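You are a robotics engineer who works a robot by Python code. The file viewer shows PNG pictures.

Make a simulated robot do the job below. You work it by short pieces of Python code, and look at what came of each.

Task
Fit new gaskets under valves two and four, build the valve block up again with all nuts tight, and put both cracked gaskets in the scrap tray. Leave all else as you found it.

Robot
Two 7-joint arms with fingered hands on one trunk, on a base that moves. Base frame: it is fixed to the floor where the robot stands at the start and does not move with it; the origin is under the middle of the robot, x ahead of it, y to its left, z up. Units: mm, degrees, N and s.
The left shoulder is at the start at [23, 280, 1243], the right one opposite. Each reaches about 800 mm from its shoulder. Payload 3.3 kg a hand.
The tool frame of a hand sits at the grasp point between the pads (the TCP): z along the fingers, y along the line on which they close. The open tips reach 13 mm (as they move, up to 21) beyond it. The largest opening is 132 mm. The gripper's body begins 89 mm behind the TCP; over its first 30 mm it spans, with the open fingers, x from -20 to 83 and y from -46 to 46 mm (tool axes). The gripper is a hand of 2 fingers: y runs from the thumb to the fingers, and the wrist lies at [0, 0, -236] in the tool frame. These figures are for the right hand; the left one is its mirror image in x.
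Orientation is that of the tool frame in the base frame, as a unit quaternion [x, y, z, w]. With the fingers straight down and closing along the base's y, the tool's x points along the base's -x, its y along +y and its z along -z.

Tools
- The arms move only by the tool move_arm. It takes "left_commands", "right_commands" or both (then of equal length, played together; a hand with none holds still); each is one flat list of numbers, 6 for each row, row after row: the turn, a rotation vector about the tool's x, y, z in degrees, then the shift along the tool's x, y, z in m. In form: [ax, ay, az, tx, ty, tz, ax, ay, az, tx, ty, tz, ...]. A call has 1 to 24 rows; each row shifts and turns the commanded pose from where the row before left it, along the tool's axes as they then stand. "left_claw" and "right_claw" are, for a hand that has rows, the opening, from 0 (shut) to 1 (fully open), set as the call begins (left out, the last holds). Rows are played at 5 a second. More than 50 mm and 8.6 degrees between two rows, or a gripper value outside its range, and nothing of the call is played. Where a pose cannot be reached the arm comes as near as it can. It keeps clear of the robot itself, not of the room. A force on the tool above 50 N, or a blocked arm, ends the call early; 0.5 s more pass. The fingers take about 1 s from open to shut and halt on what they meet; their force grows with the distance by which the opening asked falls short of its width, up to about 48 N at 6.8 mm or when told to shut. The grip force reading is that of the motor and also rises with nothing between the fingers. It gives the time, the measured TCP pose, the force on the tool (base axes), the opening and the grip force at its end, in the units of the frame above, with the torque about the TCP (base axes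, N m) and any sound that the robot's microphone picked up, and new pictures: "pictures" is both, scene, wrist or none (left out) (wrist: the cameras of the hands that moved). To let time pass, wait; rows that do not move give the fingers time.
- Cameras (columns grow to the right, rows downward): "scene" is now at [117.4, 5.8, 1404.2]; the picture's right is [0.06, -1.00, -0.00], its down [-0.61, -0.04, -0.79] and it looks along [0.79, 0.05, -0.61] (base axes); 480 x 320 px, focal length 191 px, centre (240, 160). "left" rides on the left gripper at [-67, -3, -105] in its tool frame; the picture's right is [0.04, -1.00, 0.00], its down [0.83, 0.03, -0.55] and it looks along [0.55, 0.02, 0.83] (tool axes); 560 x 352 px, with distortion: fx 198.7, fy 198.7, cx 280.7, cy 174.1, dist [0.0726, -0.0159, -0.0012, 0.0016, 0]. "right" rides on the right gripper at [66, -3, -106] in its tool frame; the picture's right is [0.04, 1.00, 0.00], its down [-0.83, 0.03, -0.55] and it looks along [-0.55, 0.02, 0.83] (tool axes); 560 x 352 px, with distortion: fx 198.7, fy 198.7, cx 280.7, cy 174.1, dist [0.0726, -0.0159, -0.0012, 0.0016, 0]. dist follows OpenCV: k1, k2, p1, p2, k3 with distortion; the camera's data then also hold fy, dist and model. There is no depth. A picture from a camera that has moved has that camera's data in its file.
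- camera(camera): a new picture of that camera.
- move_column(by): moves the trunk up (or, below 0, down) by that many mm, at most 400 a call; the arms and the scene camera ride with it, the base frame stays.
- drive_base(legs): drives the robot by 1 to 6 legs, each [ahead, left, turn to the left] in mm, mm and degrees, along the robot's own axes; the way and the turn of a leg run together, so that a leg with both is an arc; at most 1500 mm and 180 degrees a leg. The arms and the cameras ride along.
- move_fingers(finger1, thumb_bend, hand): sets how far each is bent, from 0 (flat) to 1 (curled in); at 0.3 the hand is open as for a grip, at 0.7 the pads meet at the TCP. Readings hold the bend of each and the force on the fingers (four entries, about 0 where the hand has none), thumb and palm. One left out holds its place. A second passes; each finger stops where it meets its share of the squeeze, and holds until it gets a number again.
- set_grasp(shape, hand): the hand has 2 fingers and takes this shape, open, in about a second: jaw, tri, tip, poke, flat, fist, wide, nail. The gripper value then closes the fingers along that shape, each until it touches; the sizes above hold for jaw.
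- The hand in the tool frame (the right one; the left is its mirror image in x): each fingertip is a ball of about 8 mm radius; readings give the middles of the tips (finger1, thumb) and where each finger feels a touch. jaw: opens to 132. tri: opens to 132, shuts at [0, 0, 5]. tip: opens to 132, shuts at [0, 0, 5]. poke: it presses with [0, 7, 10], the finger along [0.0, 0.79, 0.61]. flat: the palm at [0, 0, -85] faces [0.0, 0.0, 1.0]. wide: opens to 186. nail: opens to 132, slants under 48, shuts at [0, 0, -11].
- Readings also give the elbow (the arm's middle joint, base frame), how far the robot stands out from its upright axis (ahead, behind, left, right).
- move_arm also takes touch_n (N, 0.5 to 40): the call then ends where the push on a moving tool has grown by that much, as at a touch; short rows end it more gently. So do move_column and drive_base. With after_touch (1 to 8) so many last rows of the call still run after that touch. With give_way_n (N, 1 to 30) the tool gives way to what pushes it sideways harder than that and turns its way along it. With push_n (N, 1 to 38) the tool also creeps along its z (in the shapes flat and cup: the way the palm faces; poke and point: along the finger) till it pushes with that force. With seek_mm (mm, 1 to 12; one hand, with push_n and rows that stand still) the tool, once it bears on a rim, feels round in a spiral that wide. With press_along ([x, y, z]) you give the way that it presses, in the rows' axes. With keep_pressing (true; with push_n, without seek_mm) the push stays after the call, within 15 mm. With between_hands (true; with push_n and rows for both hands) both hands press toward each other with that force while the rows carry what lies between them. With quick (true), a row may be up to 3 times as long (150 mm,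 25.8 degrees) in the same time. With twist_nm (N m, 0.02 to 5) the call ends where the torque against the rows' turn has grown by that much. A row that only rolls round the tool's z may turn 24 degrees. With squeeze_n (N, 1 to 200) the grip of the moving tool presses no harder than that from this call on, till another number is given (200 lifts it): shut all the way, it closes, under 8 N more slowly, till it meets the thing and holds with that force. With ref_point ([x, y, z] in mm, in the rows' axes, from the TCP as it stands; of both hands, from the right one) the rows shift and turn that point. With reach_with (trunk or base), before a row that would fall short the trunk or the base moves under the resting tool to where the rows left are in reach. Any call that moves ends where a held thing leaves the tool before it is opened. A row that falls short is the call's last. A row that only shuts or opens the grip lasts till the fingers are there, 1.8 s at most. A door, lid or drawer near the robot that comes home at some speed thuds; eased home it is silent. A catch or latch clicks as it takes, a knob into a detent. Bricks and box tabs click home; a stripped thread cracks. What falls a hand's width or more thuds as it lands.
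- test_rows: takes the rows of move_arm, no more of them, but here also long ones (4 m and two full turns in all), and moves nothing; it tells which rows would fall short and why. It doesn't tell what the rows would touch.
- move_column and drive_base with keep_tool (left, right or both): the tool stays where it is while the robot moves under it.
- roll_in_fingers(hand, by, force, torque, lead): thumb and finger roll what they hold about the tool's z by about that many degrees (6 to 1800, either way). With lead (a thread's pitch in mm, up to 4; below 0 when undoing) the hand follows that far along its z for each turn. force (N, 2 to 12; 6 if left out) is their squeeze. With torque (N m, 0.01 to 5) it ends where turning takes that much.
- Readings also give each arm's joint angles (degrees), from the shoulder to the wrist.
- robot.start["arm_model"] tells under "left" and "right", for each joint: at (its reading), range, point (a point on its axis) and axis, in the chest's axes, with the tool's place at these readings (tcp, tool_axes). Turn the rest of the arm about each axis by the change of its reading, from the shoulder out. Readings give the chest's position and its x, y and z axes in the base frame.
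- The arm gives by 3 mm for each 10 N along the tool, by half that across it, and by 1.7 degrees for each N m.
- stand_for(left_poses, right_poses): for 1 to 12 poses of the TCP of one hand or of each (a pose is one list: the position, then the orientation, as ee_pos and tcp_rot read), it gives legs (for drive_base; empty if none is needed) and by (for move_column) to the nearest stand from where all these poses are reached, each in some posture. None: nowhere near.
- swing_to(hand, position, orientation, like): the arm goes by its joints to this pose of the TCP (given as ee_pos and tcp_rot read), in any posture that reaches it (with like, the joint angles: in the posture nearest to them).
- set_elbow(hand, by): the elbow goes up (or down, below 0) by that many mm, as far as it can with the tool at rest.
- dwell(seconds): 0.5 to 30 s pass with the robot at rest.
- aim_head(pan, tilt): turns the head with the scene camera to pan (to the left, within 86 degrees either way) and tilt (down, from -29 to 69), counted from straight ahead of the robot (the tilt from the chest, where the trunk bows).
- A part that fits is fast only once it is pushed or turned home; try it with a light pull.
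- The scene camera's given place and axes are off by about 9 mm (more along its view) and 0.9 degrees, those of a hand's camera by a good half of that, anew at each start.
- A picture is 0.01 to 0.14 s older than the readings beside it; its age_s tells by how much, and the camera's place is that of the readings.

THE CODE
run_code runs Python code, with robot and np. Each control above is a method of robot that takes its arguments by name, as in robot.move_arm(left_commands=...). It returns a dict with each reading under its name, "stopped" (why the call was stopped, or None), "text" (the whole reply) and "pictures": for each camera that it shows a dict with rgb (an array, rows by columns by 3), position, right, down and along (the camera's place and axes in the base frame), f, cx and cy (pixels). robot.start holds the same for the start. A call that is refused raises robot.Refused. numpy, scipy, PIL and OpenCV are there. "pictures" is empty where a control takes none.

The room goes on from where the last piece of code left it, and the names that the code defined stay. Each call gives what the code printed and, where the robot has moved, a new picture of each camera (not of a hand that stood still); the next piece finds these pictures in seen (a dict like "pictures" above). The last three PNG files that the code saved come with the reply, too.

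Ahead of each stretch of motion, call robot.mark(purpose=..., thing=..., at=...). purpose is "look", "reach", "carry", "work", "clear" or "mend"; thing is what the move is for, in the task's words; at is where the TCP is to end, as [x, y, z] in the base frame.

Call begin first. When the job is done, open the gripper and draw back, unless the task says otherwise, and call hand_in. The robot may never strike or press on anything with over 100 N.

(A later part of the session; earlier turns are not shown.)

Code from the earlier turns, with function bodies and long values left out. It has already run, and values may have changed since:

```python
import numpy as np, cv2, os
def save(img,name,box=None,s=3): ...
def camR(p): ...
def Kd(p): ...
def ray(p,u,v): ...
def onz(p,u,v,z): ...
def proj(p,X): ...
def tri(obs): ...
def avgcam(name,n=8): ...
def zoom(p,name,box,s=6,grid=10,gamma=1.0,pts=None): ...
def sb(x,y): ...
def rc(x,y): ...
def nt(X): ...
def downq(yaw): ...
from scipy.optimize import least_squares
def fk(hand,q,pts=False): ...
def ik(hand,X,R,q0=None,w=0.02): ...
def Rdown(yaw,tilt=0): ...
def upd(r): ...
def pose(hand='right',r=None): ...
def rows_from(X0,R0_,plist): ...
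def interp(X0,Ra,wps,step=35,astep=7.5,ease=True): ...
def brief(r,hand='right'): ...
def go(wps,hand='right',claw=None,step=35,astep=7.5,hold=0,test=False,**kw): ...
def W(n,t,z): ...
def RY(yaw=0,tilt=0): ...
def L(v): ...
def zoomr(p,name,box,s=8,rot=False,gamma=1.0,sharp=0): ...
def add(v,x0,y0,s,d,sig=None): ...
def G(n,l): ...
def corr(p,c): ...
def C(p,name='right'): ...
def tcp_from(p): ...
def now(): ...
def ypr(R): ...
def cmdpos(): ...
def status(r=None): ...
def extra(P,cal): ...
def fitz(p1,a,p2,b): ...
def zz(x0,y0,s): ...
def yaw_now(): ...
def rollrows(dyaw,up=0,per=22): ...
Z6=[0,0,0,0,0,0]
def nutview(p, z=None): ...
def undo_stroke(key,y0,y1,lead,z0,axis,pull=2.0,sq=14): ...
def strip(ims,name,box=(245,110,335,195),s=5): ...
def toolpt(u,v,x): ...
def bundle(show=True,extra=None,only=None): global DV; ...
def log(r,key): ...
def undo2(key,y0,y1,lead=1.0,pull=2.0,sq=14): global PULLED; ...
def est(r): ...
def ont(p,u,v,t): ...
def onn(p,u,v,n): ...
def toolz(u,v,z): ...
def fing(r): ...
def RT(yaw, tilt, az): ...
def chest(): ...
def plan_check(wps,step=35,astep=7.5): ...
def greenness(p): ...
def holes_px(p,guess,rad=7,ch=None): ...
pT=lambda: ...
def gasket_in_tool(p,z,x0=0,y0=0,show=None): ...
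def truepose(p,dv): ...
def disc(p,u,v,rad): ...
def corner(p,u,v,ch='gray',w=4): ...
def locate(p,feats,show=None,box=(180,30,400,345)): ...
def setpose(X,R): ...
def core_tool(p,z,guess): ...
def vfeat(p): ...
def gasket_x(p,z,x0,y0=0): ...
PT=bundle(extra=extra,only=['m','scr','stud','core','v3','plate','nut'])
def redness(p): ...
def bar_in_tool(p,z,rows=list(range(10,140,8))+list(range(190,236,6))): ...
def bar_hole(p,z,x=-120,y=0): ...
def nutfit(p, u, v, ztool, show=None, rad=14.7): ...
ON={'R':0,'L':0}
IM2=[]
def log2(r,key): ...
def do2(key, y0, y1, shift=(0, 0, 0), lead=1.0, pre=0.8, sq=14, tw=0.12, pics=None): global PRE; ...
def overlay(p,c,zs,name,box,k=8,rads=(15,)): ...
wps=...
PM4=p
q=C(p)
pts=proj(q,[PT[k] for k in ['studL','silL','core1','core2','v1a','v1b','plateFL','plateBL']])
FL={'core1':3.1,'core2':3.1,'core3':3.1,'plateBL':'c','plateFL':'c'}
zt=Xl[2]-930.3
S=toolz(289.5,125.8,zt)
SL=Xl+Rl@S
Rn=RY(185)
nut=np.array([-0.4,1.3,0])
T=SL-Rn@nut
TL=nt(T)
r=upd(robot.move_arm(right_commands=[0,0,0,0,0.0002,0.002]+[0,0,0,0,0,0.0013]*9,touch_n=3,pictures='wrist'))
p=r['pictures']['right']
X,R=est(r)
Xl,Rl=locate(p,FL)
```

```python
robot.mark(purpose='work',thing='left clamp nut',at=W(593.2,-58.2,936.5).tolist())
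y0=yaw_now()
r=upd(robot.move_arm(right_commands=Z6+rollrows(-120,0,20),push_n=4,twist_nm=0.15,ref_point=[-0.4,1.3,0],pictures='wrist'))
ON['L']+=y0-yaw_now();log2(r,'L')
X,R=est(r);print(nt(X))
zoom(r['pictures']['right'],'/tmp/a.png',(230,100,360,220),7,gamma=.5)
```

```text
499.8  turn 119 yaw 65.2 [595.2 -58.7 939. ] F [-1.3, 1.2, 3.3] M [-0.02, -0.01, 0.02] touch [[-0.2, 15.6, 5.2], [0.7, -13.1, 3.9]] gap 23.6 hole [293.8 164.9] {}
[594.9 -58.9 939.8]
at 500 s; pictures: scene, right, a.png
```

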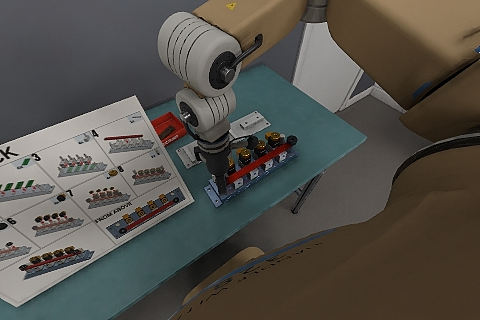

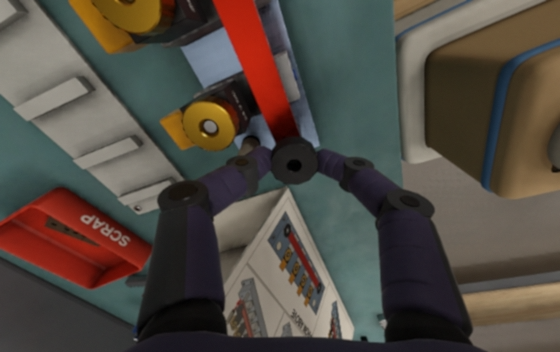

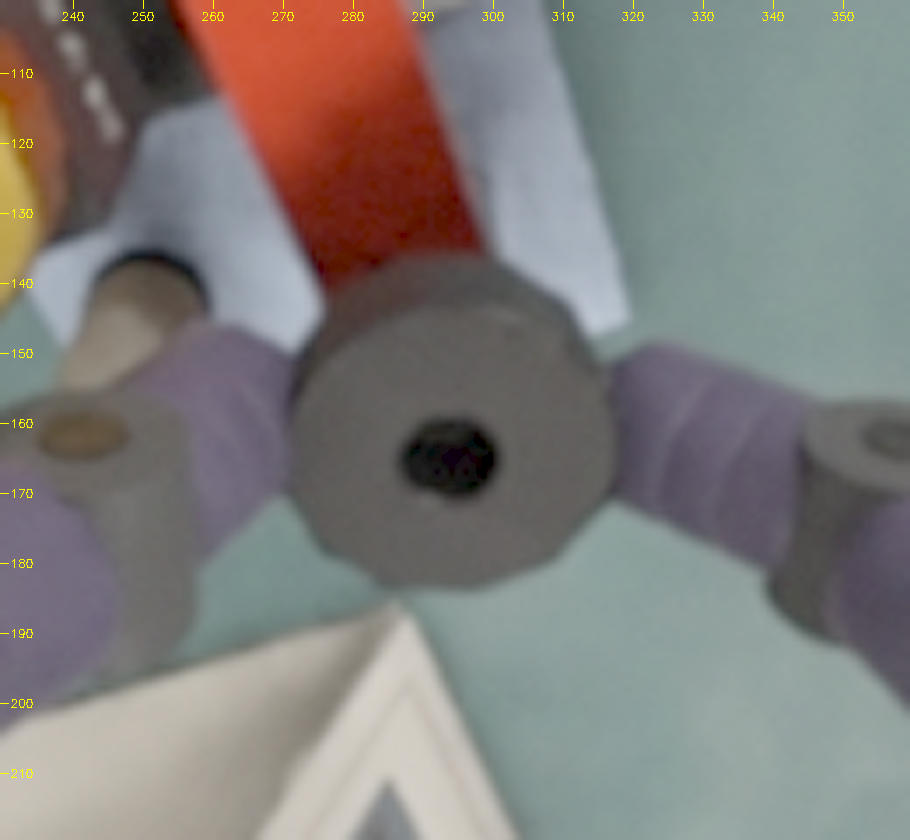

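```python
PRE=1.6
for i in range(5):
    r=do2('L',185,65,shift=(-0.2,1.3,0) if i==0 else (0,0,-0.1),tw=0.10,pics='wrist')
    if r['stopped']: break
X,R=now();print(nt(X))
zoom(IM2[-1][2],'/tmp/a.png',(230,100,360,220),7,gamma=.5)
```

```text
504.1  turn 240 yaw 64.9 [594.7 -57.7 936.9] F [0.7, -0.8, 0.0] M [-0.02, 0.0, 0.01] touch [[-1.2, 15.4, 5.1], [0.7, -13.6, 4.3]] gap 25.4 hole [292.3 165.8] {}
509.1  turn 360 yaw 65.0 [594.3 -58.9 937.3] F [2.8, 1.3, 0.4] M [0.01, 0.01, 0.02] touch [[-0.3, 15.1, 4.5], [1.2, -14.6, 4.2]] gap 24.9 hole [292.2 165.9] {}
514.4  turn 480 yaw 65.0 [594.1 -59.1 937.7] F [0.4, -3.0, 0.0] M [-0.02, 0.02, 0.03] touch [[-0.3, 15.8, 4.6], [1.2, -14.2, 4.1]] gap 23.7 hole [292.3 165.7] {}
519.5  turn 601 yaw 64.9 [594.4 -57.7 936.5] F [0.1, -3.8, 1.6] M [-0.04, 0.02, 0.05] touch [[0.2, 15.5, 5.3], [1.1, -14.5, 3.6]] gap 26.3 hole [292.2 165.4] {}
524.7  turn 721 yaw 64.9 [595.  -60.4 938. ] F [0.6, -0.9, 0.3] M [-0.03, 0.03, 0.02] touch [[0.0, 15.6, 4.8], [-0.1, -14.7, 3.8]] gap 25.0 hole [292.1 165.5] {}
[592.8 -59.7 939.3]
at 525 s; pictures: scene, a.png
```

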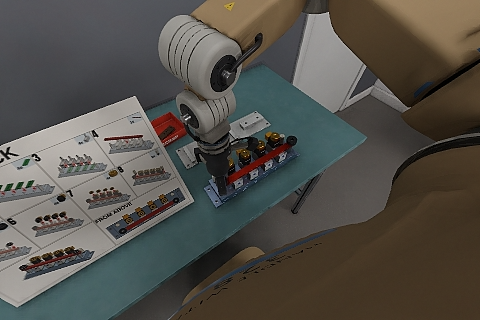

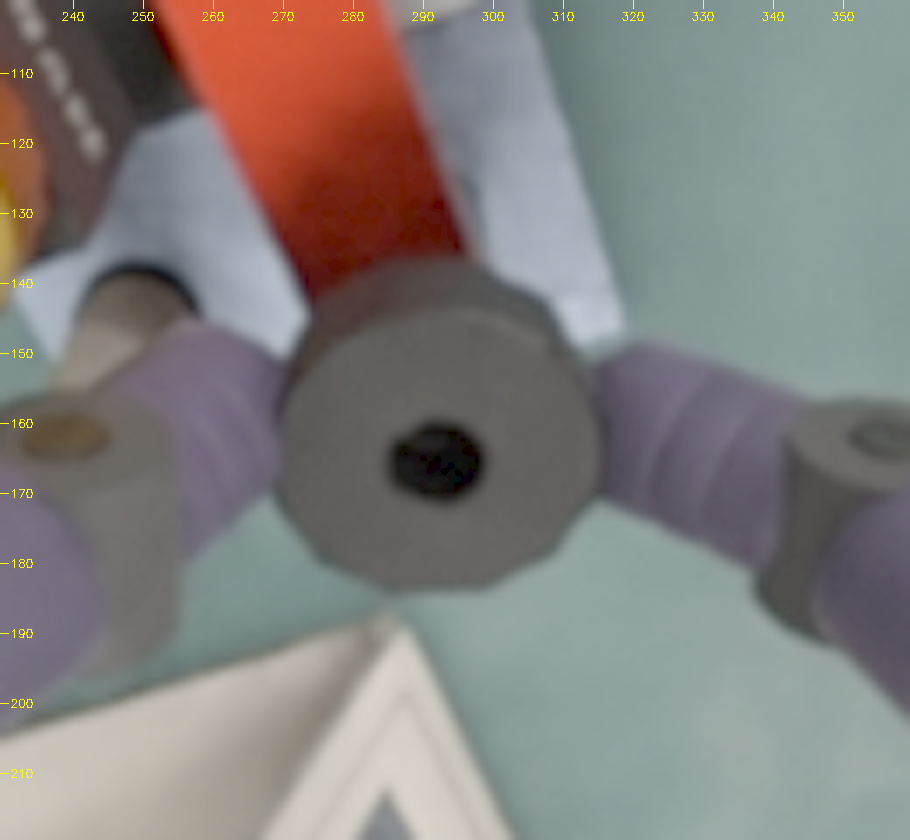

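```python
for i in range(8):
    r=do2('L',185,65,shift=(0,0,-0.15),tw=0.10,pics='wrist')
    if r['stopped'] or r['right_moment'][2]>0.11: break
X,R=now();print(nt(X))
zoom(IM2[-1][2],'/tmp/a.png',(230,100,360,220),7,gamma=.5)
```

```text
529.1  turn 841 yaw 65.2 [594.2 -58.5 936.8] F [-1.3, 1.0, 0.2] M [0.02, 0.02, 0.03] touch [[-0.8, 14.9, 5.1], [1.8, -14.7, 4.1]] gap 26.4 hole [292.2 165.5] {}
533.3  turn 962 yaw 64.7 [593.6 -58.3 936.7] F [1.3, -1.5, 0.5] M [0.0, -0.04, 0.04] touch [[-1.8, 14.9, 5.5], [1.3, -13.8, 5.0]] gap 24.8 hole [292.5 164.8] {}
537.6  turn 1082 yaw 65.3 [594.6 -59.3 937. ] F [1.2, -1.4, 0.6] M [-0.02, -0.01, 0.03] touch [[0.6, 15.6, 4.5], [-0.7, -13.7, 4.0]] gap 26.2 hole [293.  164.8] {}
542.1  turn 1202 yaw 65.1 [595.1 -57.8 936.7] F [1.6, -0.9, 0.0] M [0.01, -0.04, 0.02] touch [[0.7, 14.8, 3.8], [-1.2, -13.1, 3.7]] gap 25.5 hole [292.6 165.9] {}
546.6  turn 1322 yaw 65.0 [595.3 -59.4 936.2] F [0.8, -2.1, 1.7] M [-0.02, 0.01, 0.04] touch [[-0.1, 15.5, 4.9], [0.2, -14.5, 4.5]] gap 25.0 hole [292.6 166. ] {}
551.2  turn 1442 yaw 64.8 [595.6 -59.  935.8] F [1.9, -1.1, -0.2] M [0.01, -0.01, 0.04] touch [[-0.5, 15.1, 5.1], [0.0, -13.8, 4.2]] gap 24.6 hole [292.6 165.6] {}
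555.3 stopped in row 7 (right hand): the torque grew by the amount asked; th turn 1528 yaw 99.3 [594.1 -56.3 935.5] F [-2.3, 2.8, 0.0] M [0.02, 0.06, -0.08] touch [[-1.3, 15.1, 5.6], [1.6, -14.2, 3.5]] gap 25.7 hole [293.  163.1] {}
[594.2 -56.7 936.2]
at 555 s; pictures: scene, right, a.png
```

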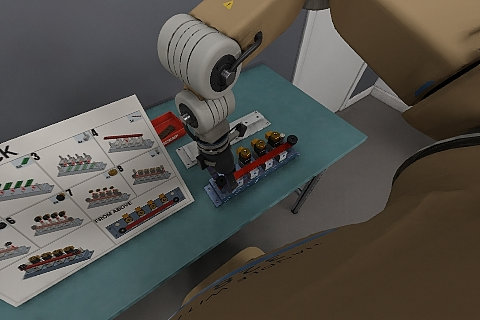

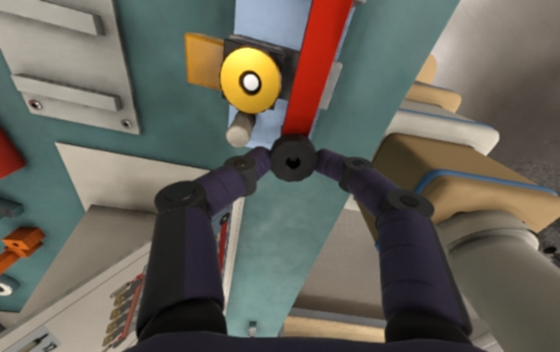

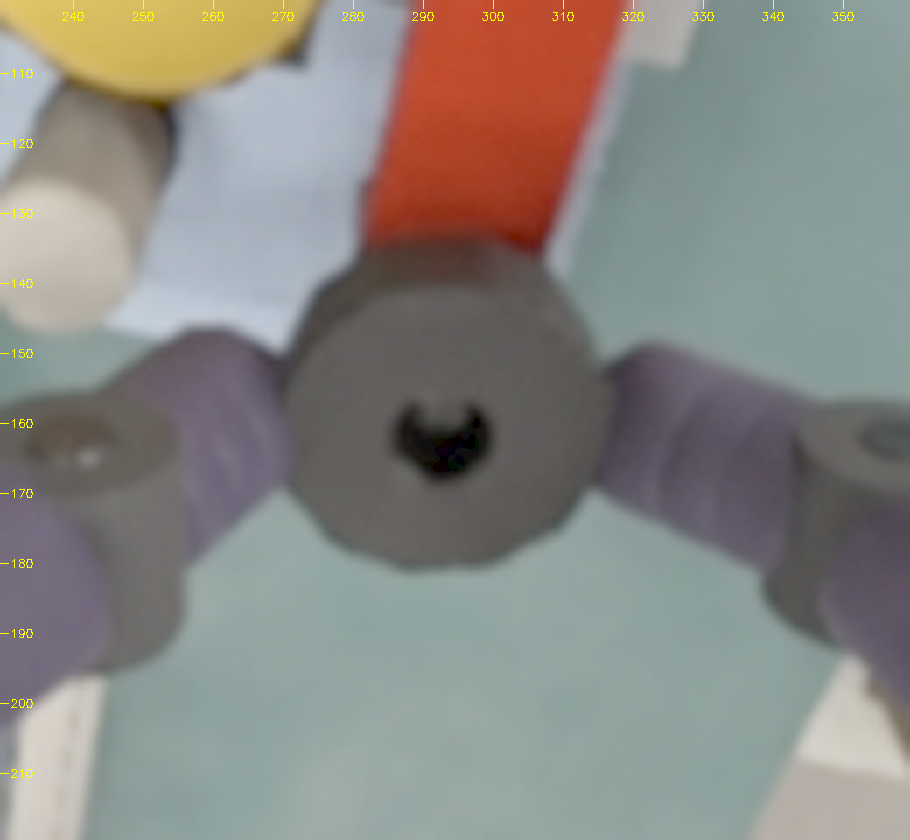

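```python
y0=yaw_now()
r=upd(robot.move_arm(right_commands=[0,0,0,0.0005,0.0002,0]+Z6+rollrows(-30,0,2),right_claw=0.0,squeeze_n=30,twist_nm=0.33,pictures='wrist'))
ON['L']+=y0-yaw_now();log2(r,'L');fing(r);print(r['stopped'])
zoom(IM2[-1][2],'/tmp/a.png',(230,100,360,220),7,gamma=.5)
```

```text
559.9  turn 1557 yaw 69.9 [596.4 -51.8 935.4] F [3.3, 9.8, 0.0] M [0.02, 0.03, 0.32] touch [[0.6, 13.9, 4.2], [2.2, -13.6, 4.3]] gap 25.2 hole [293.4 160.1] {}
    [0.64, 0.63] tips [[0.2, 18.1, 4.6], [1.1, -19.3, 4.2]] touch [[0.6, 13.9, 4.2], [2.2, -13.6, 4.3]] ff [25.4, 0.0, 0.0, 0.0, 31.6, 0.0] Fm None
None
at 560 s; pictures: scene, right, a.png
```

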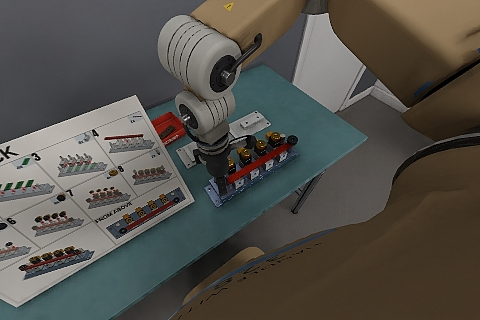

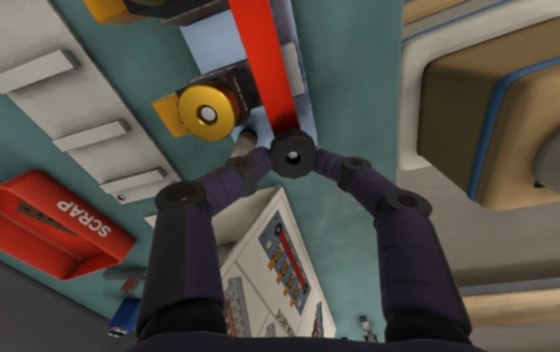

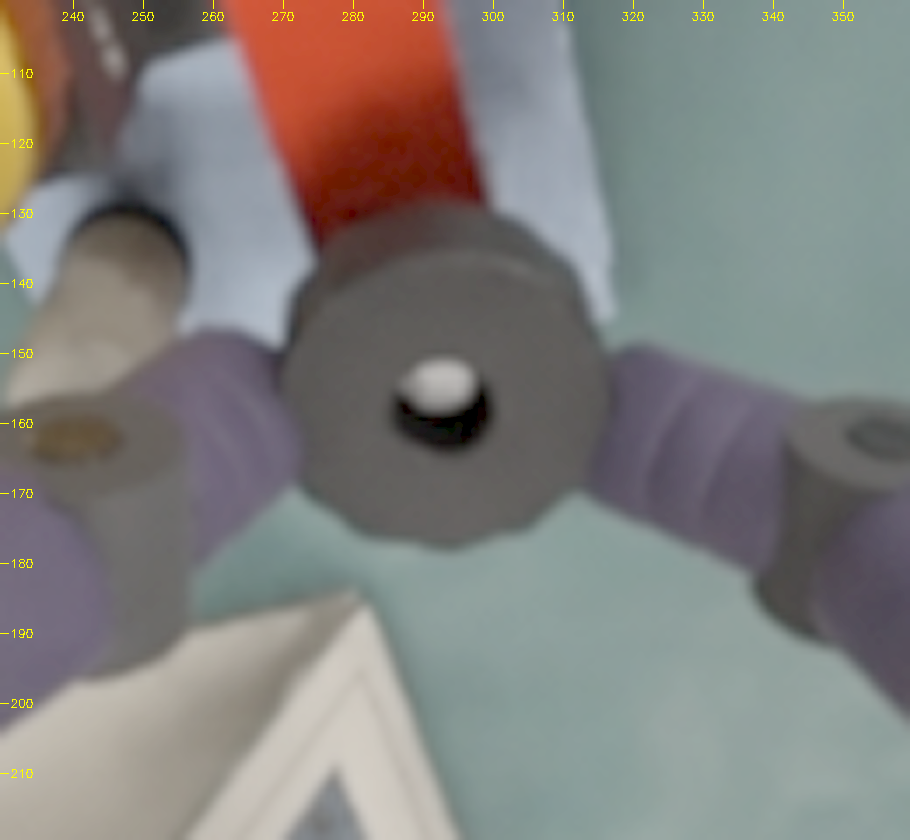

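```python
from scipy.ndimage import map_coordinates
def phase(p,ztop=936.5,c0=None,show=None,sector=(100,260)):
    X_,R_=tcp_from(p);zt=X_[2]-ztop
    zt=np.clip(zt,-3,3) if abs(zt)<6 else zt
    g=p['rgb'].astype(float);G=g[...,1]
    if c0 is None:
        h=nutview(p);c=toolz(h[0],h[1]-0.8,zt)[:2]
    else: c=np.array(c0,float)
    for it in range(2):
        out=[]
        for a in np.radians(np.arange(sector[0],sector[1],2.)):
            rr=np.arange(11,19,.05)
            P=np.c_[c[0]+rr*np.cos(a),c[1]+rr*np.sin(a),np.full(len(rr),zt)]
            uv=proj(pT(),P);s=map_coordinates(G,[uv[:,1],uv[:,0]],order=3)
            lo=np.median(s[:20]);hi=np.median(s[-20:])
            if hi-lo<25: continue
            t=(s-lo)/(hi-lo);i=np.argmax(t>.5)
            out.append([*P[i,:2],a,rr[i]])
        out=np.array(out)
        s=least_squares(lambda q:np.hypot(out[:,0]-q[0],out[:,1]-q[1])-15.0-0*q[0],[c[0],c[1]],loss='soft_l1',f_scale=.3)
        c=s.x
    a=np.arctan2(out[:,1]-c[1],out[:,0]-c[0]);rad=np.hypot(out[:,0]-c[0],out[:,1]-c[1])
    A=np.c_[np.ones(len(a)),np.cos(a),np.sin(a),np.cos(2*a),np.sin(2*a),np.cos(12*a),np.sin(12*a)]
    k=np.linalg.lstsq(A,rad,rcond=None)[0]
    ph=np.degrees(np.arctan2(k[6],k[5]))/12
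    yaw=ypr(R_)[0]
    print('  c',c.round(1),'amp %.2f'%np.hypot(k[5],k[6]),'tool phase %.1f'%(ph%30),'yaw %.1f'%yaw,'world phase %.1f'%((yaw-ph)%30),'n',len(a))
    return (yaw-ph)%30
for key,a,p in IM2:
    print(key,round(a),end='');
    try: phase(p,sector=(115,245))
    except Exception as e: print(e)
```

```text
R 120  c [-5.1  1.5] amp 0.20 tool phase 13.8 yaw -6.1 world phase 10.1 n 65
R 241  c [-4.5  1.4] amp 0.23 tool phase 9.8 yaw -6.0 world phase 14.2 n 65
R 361  c [-5.9  0.4] amp 0.23 tool phase 0.2 yaw -5.8 world phase 23.9 n 65
R 482  c [-6.5  1.7] amp 0.26 tool phase 29.4 yaw -6.3 world phase 24.3 n 65
R 602  c [-3.7  1. ] amp 0.18 tool phase 16.2 yaw -5.7 world phase 8.1 n 65
R 722  c [-4.5  1. ] amp 0.41 tool phase 13.8 yaw -6.1 world phase 10.1 n 65
R 842  c [-3.4  0.4] amp 0.40 tool phase 10.8 yaw -6.0 world phase 13.2 n 65
R 963  c [-3.   0.6] amp 0.41 tool phase 10.5 yaw -6.1 world phase 13.4 n 65
R 1083  c [-2.8  0.8] amp 0.48 tool phase 10.1 yaw -6.1 world phase 13.7 n 64
R 1204  c [-3.   0.7] amp 0.55 tool phase 10.2 yaw -5.8 world phase 14.0 n 64
R 1324  c [-4.4 -0.3] amp 0.34 tool phase 8.4 yaw -6.0 world phase 15.5 n 65
R 1444  c [-3.3  0.7] amp 0.29 tool phase 6.8 yaw -6.0 world phase 17.2 n 64
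R 1561  c [-1.   0.2] amp 0.57 tool phase 16.4 yaw -2.5 world phase 11.1 n 59
L 119  c [-3.5  1.7] amp 0.47 tool phase 13.8 yaw 65.0 world phase 21.2 n 63
L 240  c [-3.7  0.6] amp 0.41 tool phase 7.6 yaw 64.9 world phase 27.4 n 65
L 360  c [-3.3  0.5] amp 0.36 tool phase 8.0 yaw 65.0 world phase 27.0 n 64
L 480  c [-3.1  0.7] amp 0.38 tool phase 8.7 yaw 65.0 world phase 26.3 n 65
L 601  c [-2.7  0.6] amp 0.33 tool phase 9.7 yaw 64.8 world phase 25.1 n 65
L 721  c [-3.7  0.5] amp 0.31 tool phase 10.0 yaw 64.9 world phase 24.9 n 65
L 841  c [-2.5  0.6] amp 0.29 tool phase 6.9 yaw 65.1 world phase 28.3 n 65
L 962  c [-1.5  0.7] amp 0.27 tool phase 5.4 yaw 64.7 world phase 29.3 n 65
L 1082  c [-1.4  1. ] amp 0.29 tool phase 24.3 yaw 65.2 world phase 10.9 n 65
L 1202  c [-0.8  0.7] amp 0.29 tool phase 21.7 yaw 65.0 world phase 13.3 n 64
L 1322  c [-1.1  0.6] amp 0.29 tool phase 13.2 yaw 65.1 world phase 21.9 n 65
L 1442  c [-0.2  0.5] amp 0.31 tool phase 12.5 yaw 64.8 world phase 22.3 n 65
L 1528  c [1.5 0.6] amp 0.23 tool phase 7.3 yaw 99.3 world phase 1.9 n 65
L 1557  c [4.9 0.5] amp 0.27 tool phase 23.7 yaw 69.8 world phase 16.1 n 57
at 560 s; pictures: none, as the robot has not moved
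```

```python
ya=yaw_now()
r=upd(robot.move_arm(right_commands=[0,0,0,0,0,-0.0008]+Z6+rollrows(105-ya,0,18),right_claw=38/132,pictures='wrist'));brief(r)
p=avgcam('right',3);X,R=est(r);print(nt(X));PT0=p
phase(p,sector=(60,300));print(nutview(p))
nutfit(p,*nutview(p),X[2]-936.3)
Xl,Rl=locate(p,{'core1':3.1,'v1a':'c','v1b':'c','plug1':'c'})
zoom(p,'/tmp/a.png',(230,100,360,220),7,gamma=.5)
```

```text
t 563.0 stop None | X [585.4 113.9 935.7] nt [593.6 -57.1 935.7] ypr [121.6   0.    0. ] F [0.4, 0.1, 0.3] M [-0.05, -0.02, -0.01] gap 38.1 gf 0.1 {}
[593.5 -58.1 936.3]
  c [0.2 0.2] amp 0.25 tool phase 26.1 yaw 105.0 world phase 18.9 n 116
[292.2 164.5]
  outer [ 0.6  0.2 15.1] inner [0.4 0.4 4.4]
  located [593.24, -58.08, 936.53] [105.15, -0.12, 0.03] n 4 res [-0.3, -0.1, -0.0, -0.4, 0.7, -0.1, -0.0, 1.1]
at 563 s; pictures: scene, right, a.png
```

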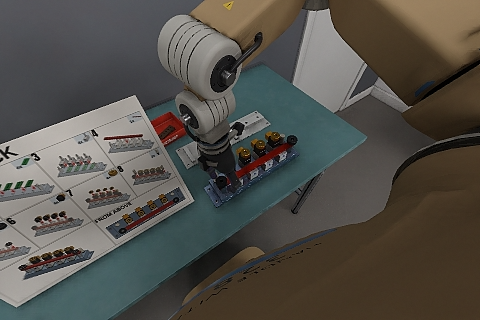

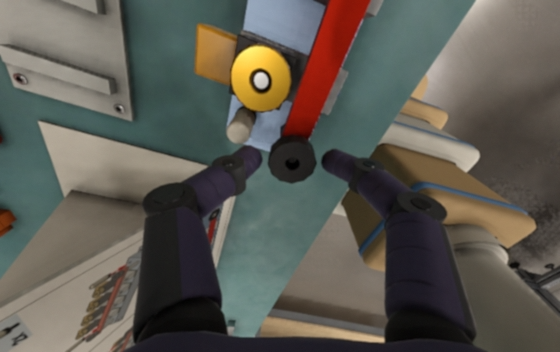

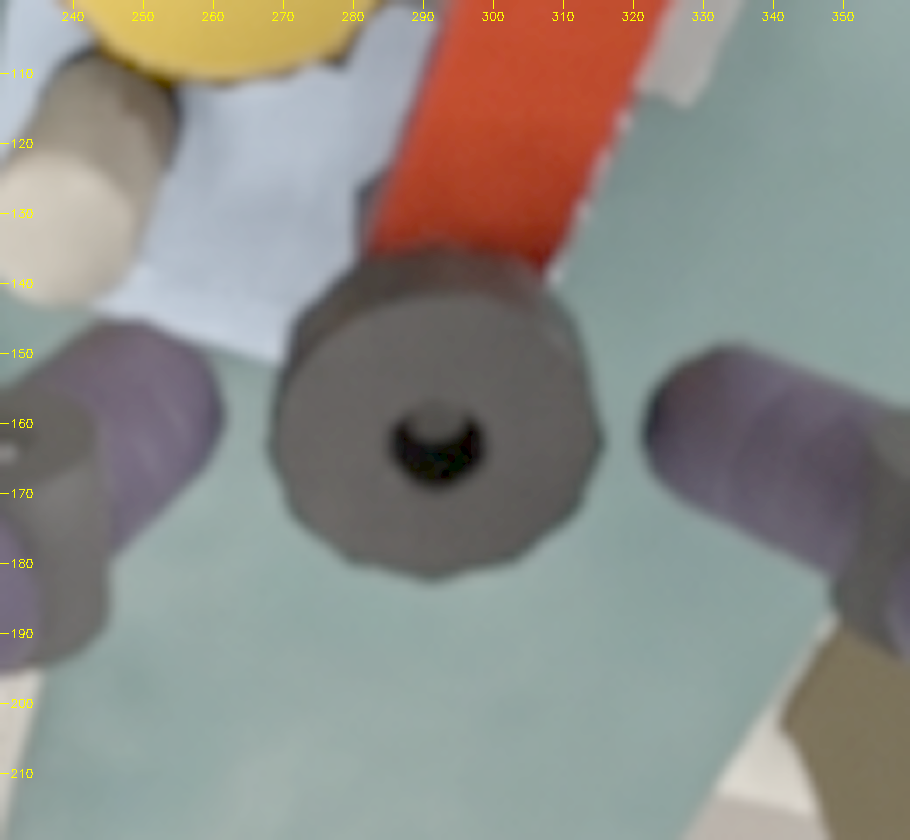

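```python
r=upd(robot.move_arm(right_commands=[0,0,11,0,0,0]))
y0=yaw_now()
r=upd(robot.move_arm(right_commands=Z6*3+rollrows(-21,0,1.5),right_claw=0.0,squeeze_n=45,twist_nm=0.40,pictures='wrist'))
ON['L']+=y0-yaw_now();log2(r,'L');fing(r);print(r['stopped'])
phase(IM2[-1][2],sector=(115,245))
zoom(IM2[-1][2],'/tmp/a.png',(230,100,360,220),7,gamma=.5)
```

```text
568.6  turn 1577 yaw 73.7 [593.7 -58.3 934.9] F [3.4, 2.1, -0.6] M [-0.01, 0.05, 0.4] touch [[0.3, 15.3, 3.9], [0.1, -14.4, 3.2]] gap 25.0 hole [293.1 165.7] {}
    [0.64, 0.63] tips [[0.0, 20.3, 4.3], [0.3, -17.7, 3.2]] touch [[0.3, 15.3, 3.9], [0.1, -14.4, 3.2]] ff [41.5, 0.0, 0.0, 0.0, 45.0, 0.0] Fm None
None
  c [-0.9  1.2] amp 0.28 tool phase 11.7 yaw 73.4 world phase 1.8 n 65
at 569 s; pictures: scene, right, a.png
```

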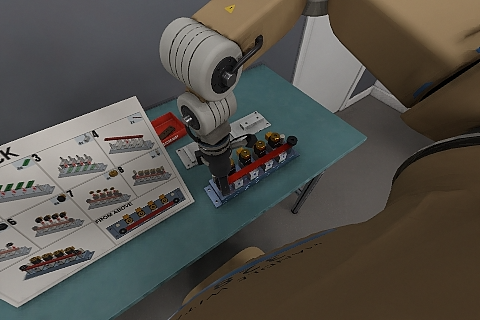

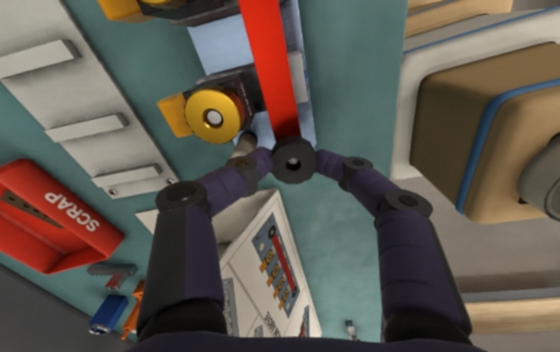

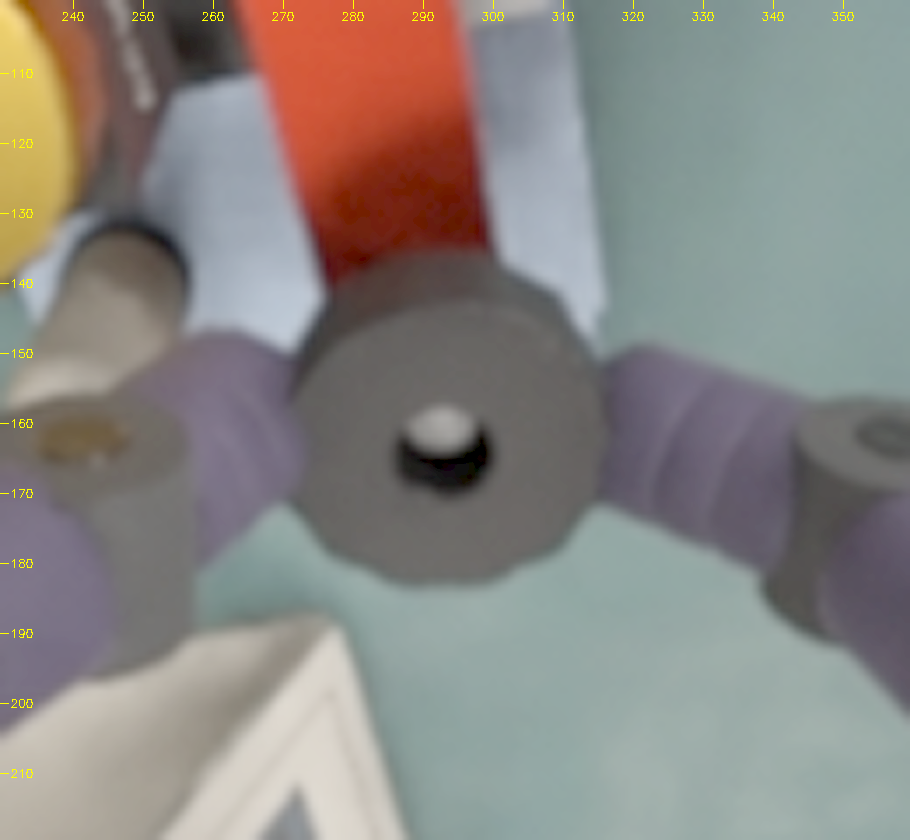

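```python
robot.mark(purpose='clear',thing='left clamp nut',at=W(593,-60,975).tolist())
r=upd(robot.move_arm(right_commands=Z6*2,right_claw=39/132));brief(r)
X,R=est(r)
robot.mark(purpose='reach',thing='right clamp nut',at=W(589,-298.8,936.5).tolist())
y=yaw_now()
r=go([(W(593.5,-58.2,946),RY(y),9),(W(592,-60,974),RY(y+4),18),(W(590,-95,992),RY(85),30),(W(589,-260,992),RY(100),38),(W(589,-294,980),RY(103),22),(W(589,-298.8,958),RY(104),12)],hold=1,pictures='both');fing(r)
p=avgcam('right',3);PT1=p;X,R=est(r);print(nt(X))
Xl,Rl=locate(p,{'mR':'c','mF':'c'})
zt=Xl[2]-936.5
u,v=proj(pT(),[0,0,zt])[0];nutfit(p,u,v,zt)
zoom(p,'/tmp/a.png',(230,80,360,200),7,gamma=.5)
zoom(r['pictures']['scene'],'/tmp/b.png',(190,100,340,220),7,gamma=.7)
```

```text
t 569.8 stop None | X [586.7 112.8 936.8] nt [594.6 -58.5 936.8] ypr [89.4 -0.5 -0.2] F [-0.7, 0.3, -0.5] M [-0.01, 0.0, 0.0] gap 40.9 gf 0.1 {}
t 573.8 stop None | X [ 649.4 -119.7  958.3] nt [ 588.7 -299.2  958.3] ypr [120.4  -0.    0.4] F [1.1, -0.3, 0.4] M [-0.01, 0.02, 0.01] gap 40.9 gf 0.1 {}
    [0.58, 0.57] tips [[0.4, 27.9, 4.6], [-0.6, -27.6, 3.5]] touch None ff [0.0, 0.0, 0.1, 0.0, 0.1, 0.1] Fm None
[ 588.6 -298.8  959. ]
  located [588.83, -299.34, 959.39] [103.96, -0.01, 0.33] n 2 res [0.1, -0.4, -0.1, 0.3]
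  outer [-1.1 -0.6 15.2] inner [-1.1 -0.2  4.5]
at 574 s; pictures: scene, right, a.png, b.png
```

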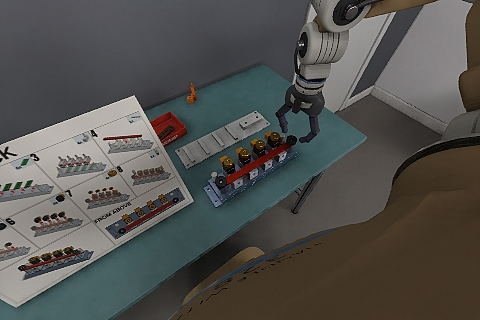

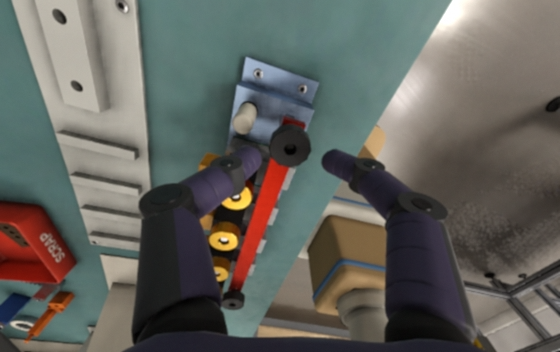

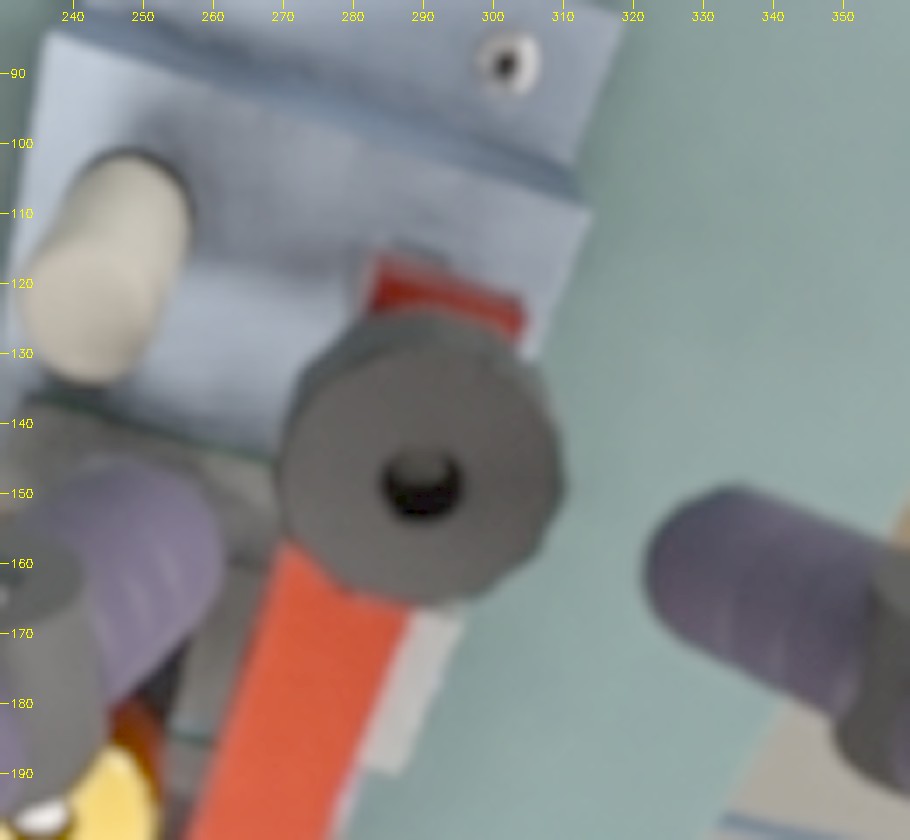

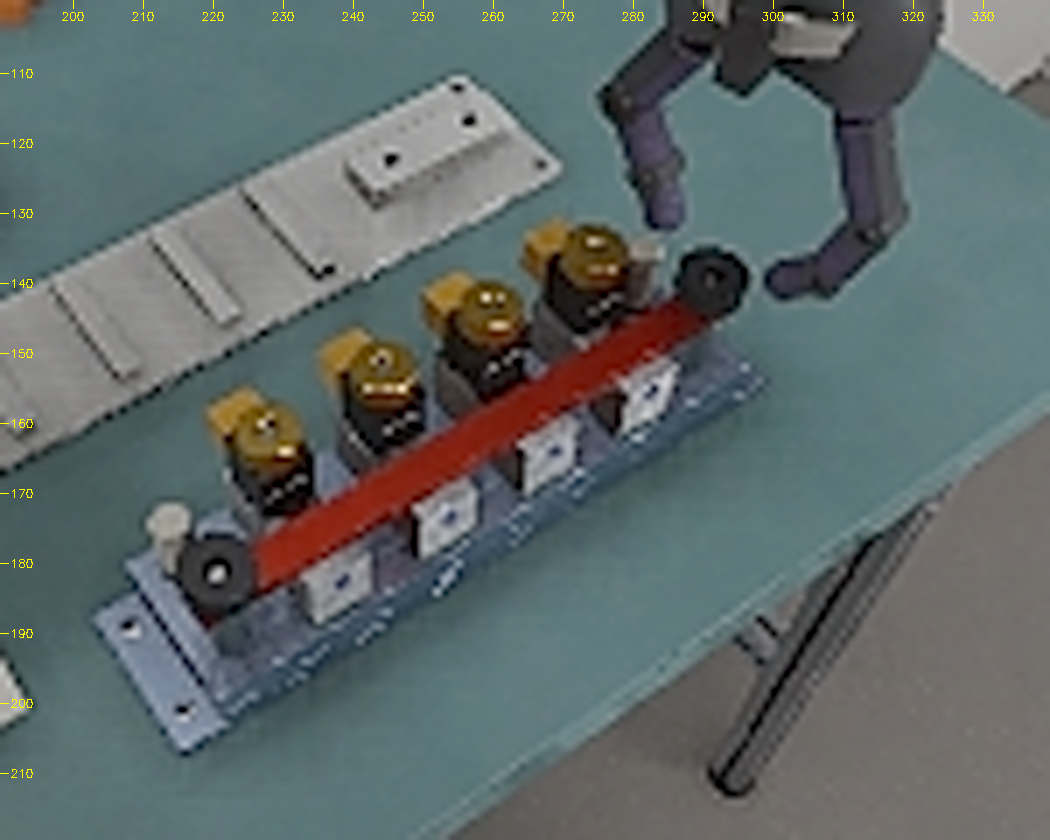

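```python
phase(PT1,c0=(-1.1,-.5),sector=(60,175))
rows=[0,0,0,-0.001,-0.0004,0.007, 0,0,6,0,0,0.008, 0,0,6,0,0,0.005, 0,0,4,0,0,0.0025]+Z6
r=upd(robot.move_arm(right_commands=rows,touch_n=4,pictures='wrist'));brief(r)
p=avgcam('right',3);PT2=p;X,R=est(r);print(nt(X),nutview(p))
Xl,Rl=locate(p,{'mR':'c','mF':'c'})
nutfit(p,*nutview(p),Xl[2]-936.5);phase(p,sector=(60,150))
zoom(p,'/tmp/a.png',(230,100,360,220),7,gamma=.5)
```

```text
c [-1.3 -0.2] amp 0.18 tool phase 1.0 yaw 104.0 world phase 13.0 n 58
t 575.2 stop None | X [ 649.7 -117.9  935.5] nt [ 589.5 -297.6  935.5] ypr [104.3   0.2   0.6] F [-0.7, 0.5, 0.1] M [-0.03, 0.01, -0.02] gap 40.9 gf 0.1 {}
[ 589.7 -298.   935.8] [292.1 164.6]
  located [589.03, -297.83, 935.67] [87.71, 0.08, 0.52] n 2 res [0.1, -0.2, -0.1, 0.3]
  outer [ 0.9 -1.  16.1] inner [0.5 0.3 4.3]
  c [0.5 0.4] amp 0.32 tool phase 13.9 yaw 87.7 world phase 13.9 n 37
at 575 s; pictures: scene, right, a.png
```

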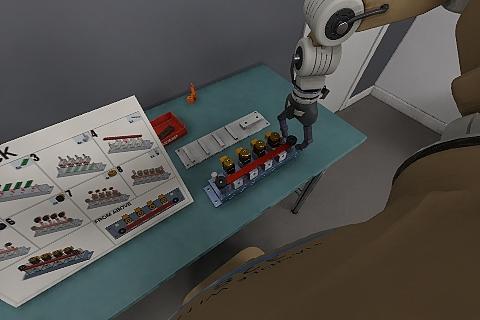

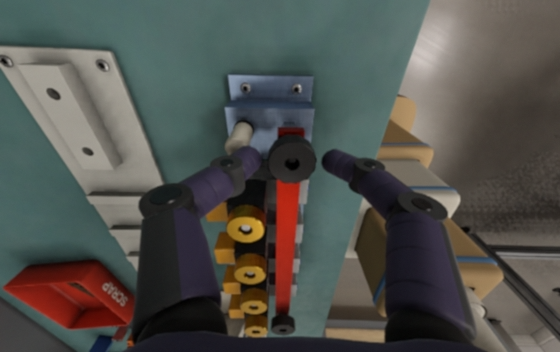

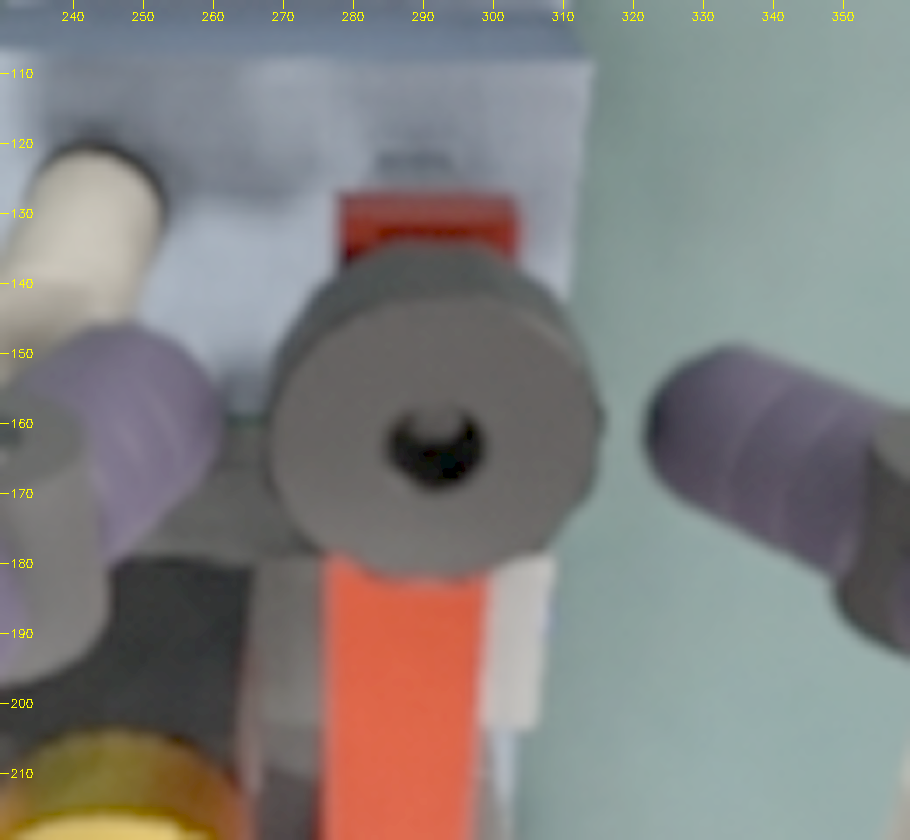

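```python
robot.mark(purpose='work',thing='right clamp nut',at=W(589,-298.5,936).tolist())
y0=yaw_now()
r=upd(robot.move_arm(right_commands=[0,0,0,0.0003,0,-0.0003]+Z6*2+rollrows(-63,0,3),right_claw=0.0,squeeze_n=45,twist_nm=0.38,pictures='wrist'))
ON['R']+=y0-yaw_now();log2(r,'R');fing(r);print(r['stopped'])
phase(IM2[-1][2],sector=(115,245))
zoom(IM2[-1][2],'/tmp/a.png',(230,100,360,220),7,gamma=.5)
```

```text
582.0 stopped in row 20 (right hand): the torque grew by the amount asked; t turn 1606 yaw 43.1 [ 589.1 -299.2  935.5] F [2.7, -0.6, 0.3] M [0.04, 0.07, 0.18] touch [[-0.4, 15.2, 5.2], [-0.3, -13.9, 4.7]] gap 24.7 hole [293.1 165.9] {}
    [0.64, 0.62] tips [[-0.6, 18.6, 4.4], [-0.2, -18.5, 4.1]] touch [[-0.4, 15.2, 5.2], [-0.3, -13.9, 4.7]] ff [42.6, 0.1, 0.0, 0.0, 45.2, 0.0] Fm None
stopped in row 20 (right hand): the torque grew by the amount asked; the commanded pose is now the measured one
  c [-11.7   3.4] amp 1.31 tool phase 19.8 yaw 43.1 world phase 23.3 n 5
at 582 s; pictures: scene, right, a.png
```

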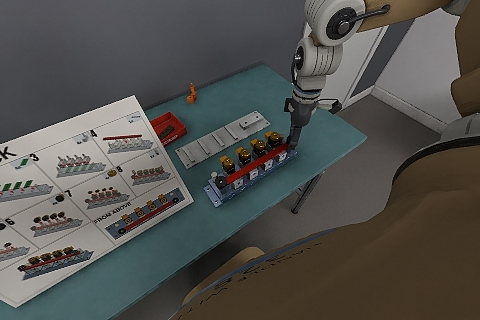

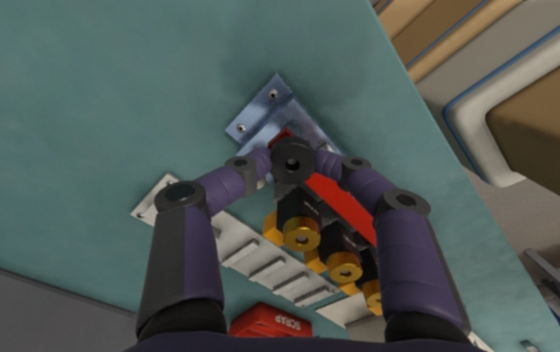

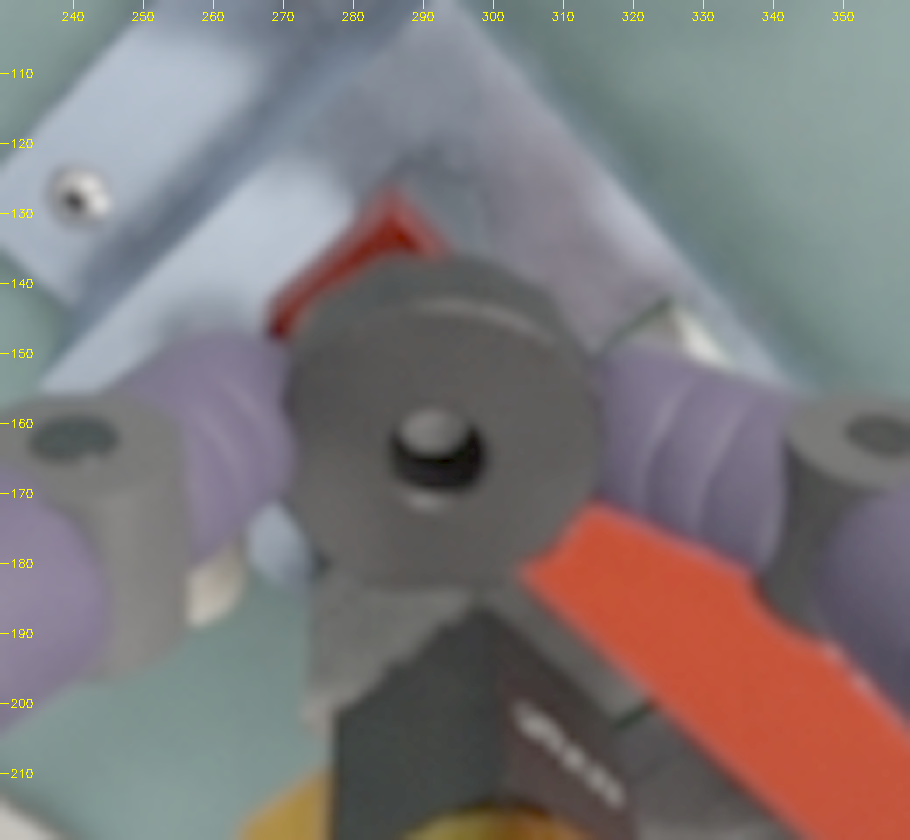

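```python
robot.mark(purpose='clear',thing='right clamp nut',at=W(500,-300,1060).tolist())
r=upd(robot.move_arm(right_commands=Z6*2,right_claw=40/132));brief(r)
X,R=est(r);y=yaw_now()
r=go([(W(589,-299,946),RY(y),9),(W(587,-300,985),RY(y),20)])
r=go([(W(560,-300,1025),RY(30),25),(W(515,-295,1055),RY(12),25),(W(500,-293,1060),RY(8),10)],claw=1.0,hold=2,pictures='both')
p=avgcam('right',4);ps=avgcam('scene',4);PF=p
from PIL import Image
Image.fromarray(p['rgb'].astype(np.uint8)).resize((1400,880),Image.LANCZOS).save('/tmp/a.png')
zoom(ps,'/tmp/b.png',(140,70,340,220),6,gamma=.7)
```

```text
t 583.2 stop None | X [ 649.7 -118.   934.9] nt [ 589.4 -297.7  934.9] ypr [59.2  0.4 -0. ] F [0.0, 0.5, -0.9] M [0.0, 0.03, 0.03] gap 40.6 gf 0.1 {}
t 584.4 stop None | X [ 646.6 -119.   986.8] nt [ 586.2 -297.7  986.8] ypr [59.1  0.  -0.3] F [-0.2, 0.1, 1.0] M [0.03, -0.02, 0.0] gap 40.0 gf 0.1 {}
t 586.1 stop None | X [ 579.1 -139.5 1054.1] nt [ 515.6 -298.2 1054.1] ypr [28.2  0.1  0.3] F [-0.1, -0.2, 0.0] M [0.01, 0.03, -0.03] gap 131.5 gf 0.1 {}
at 586 s; pictures: scene, right, a.png, b.png
```

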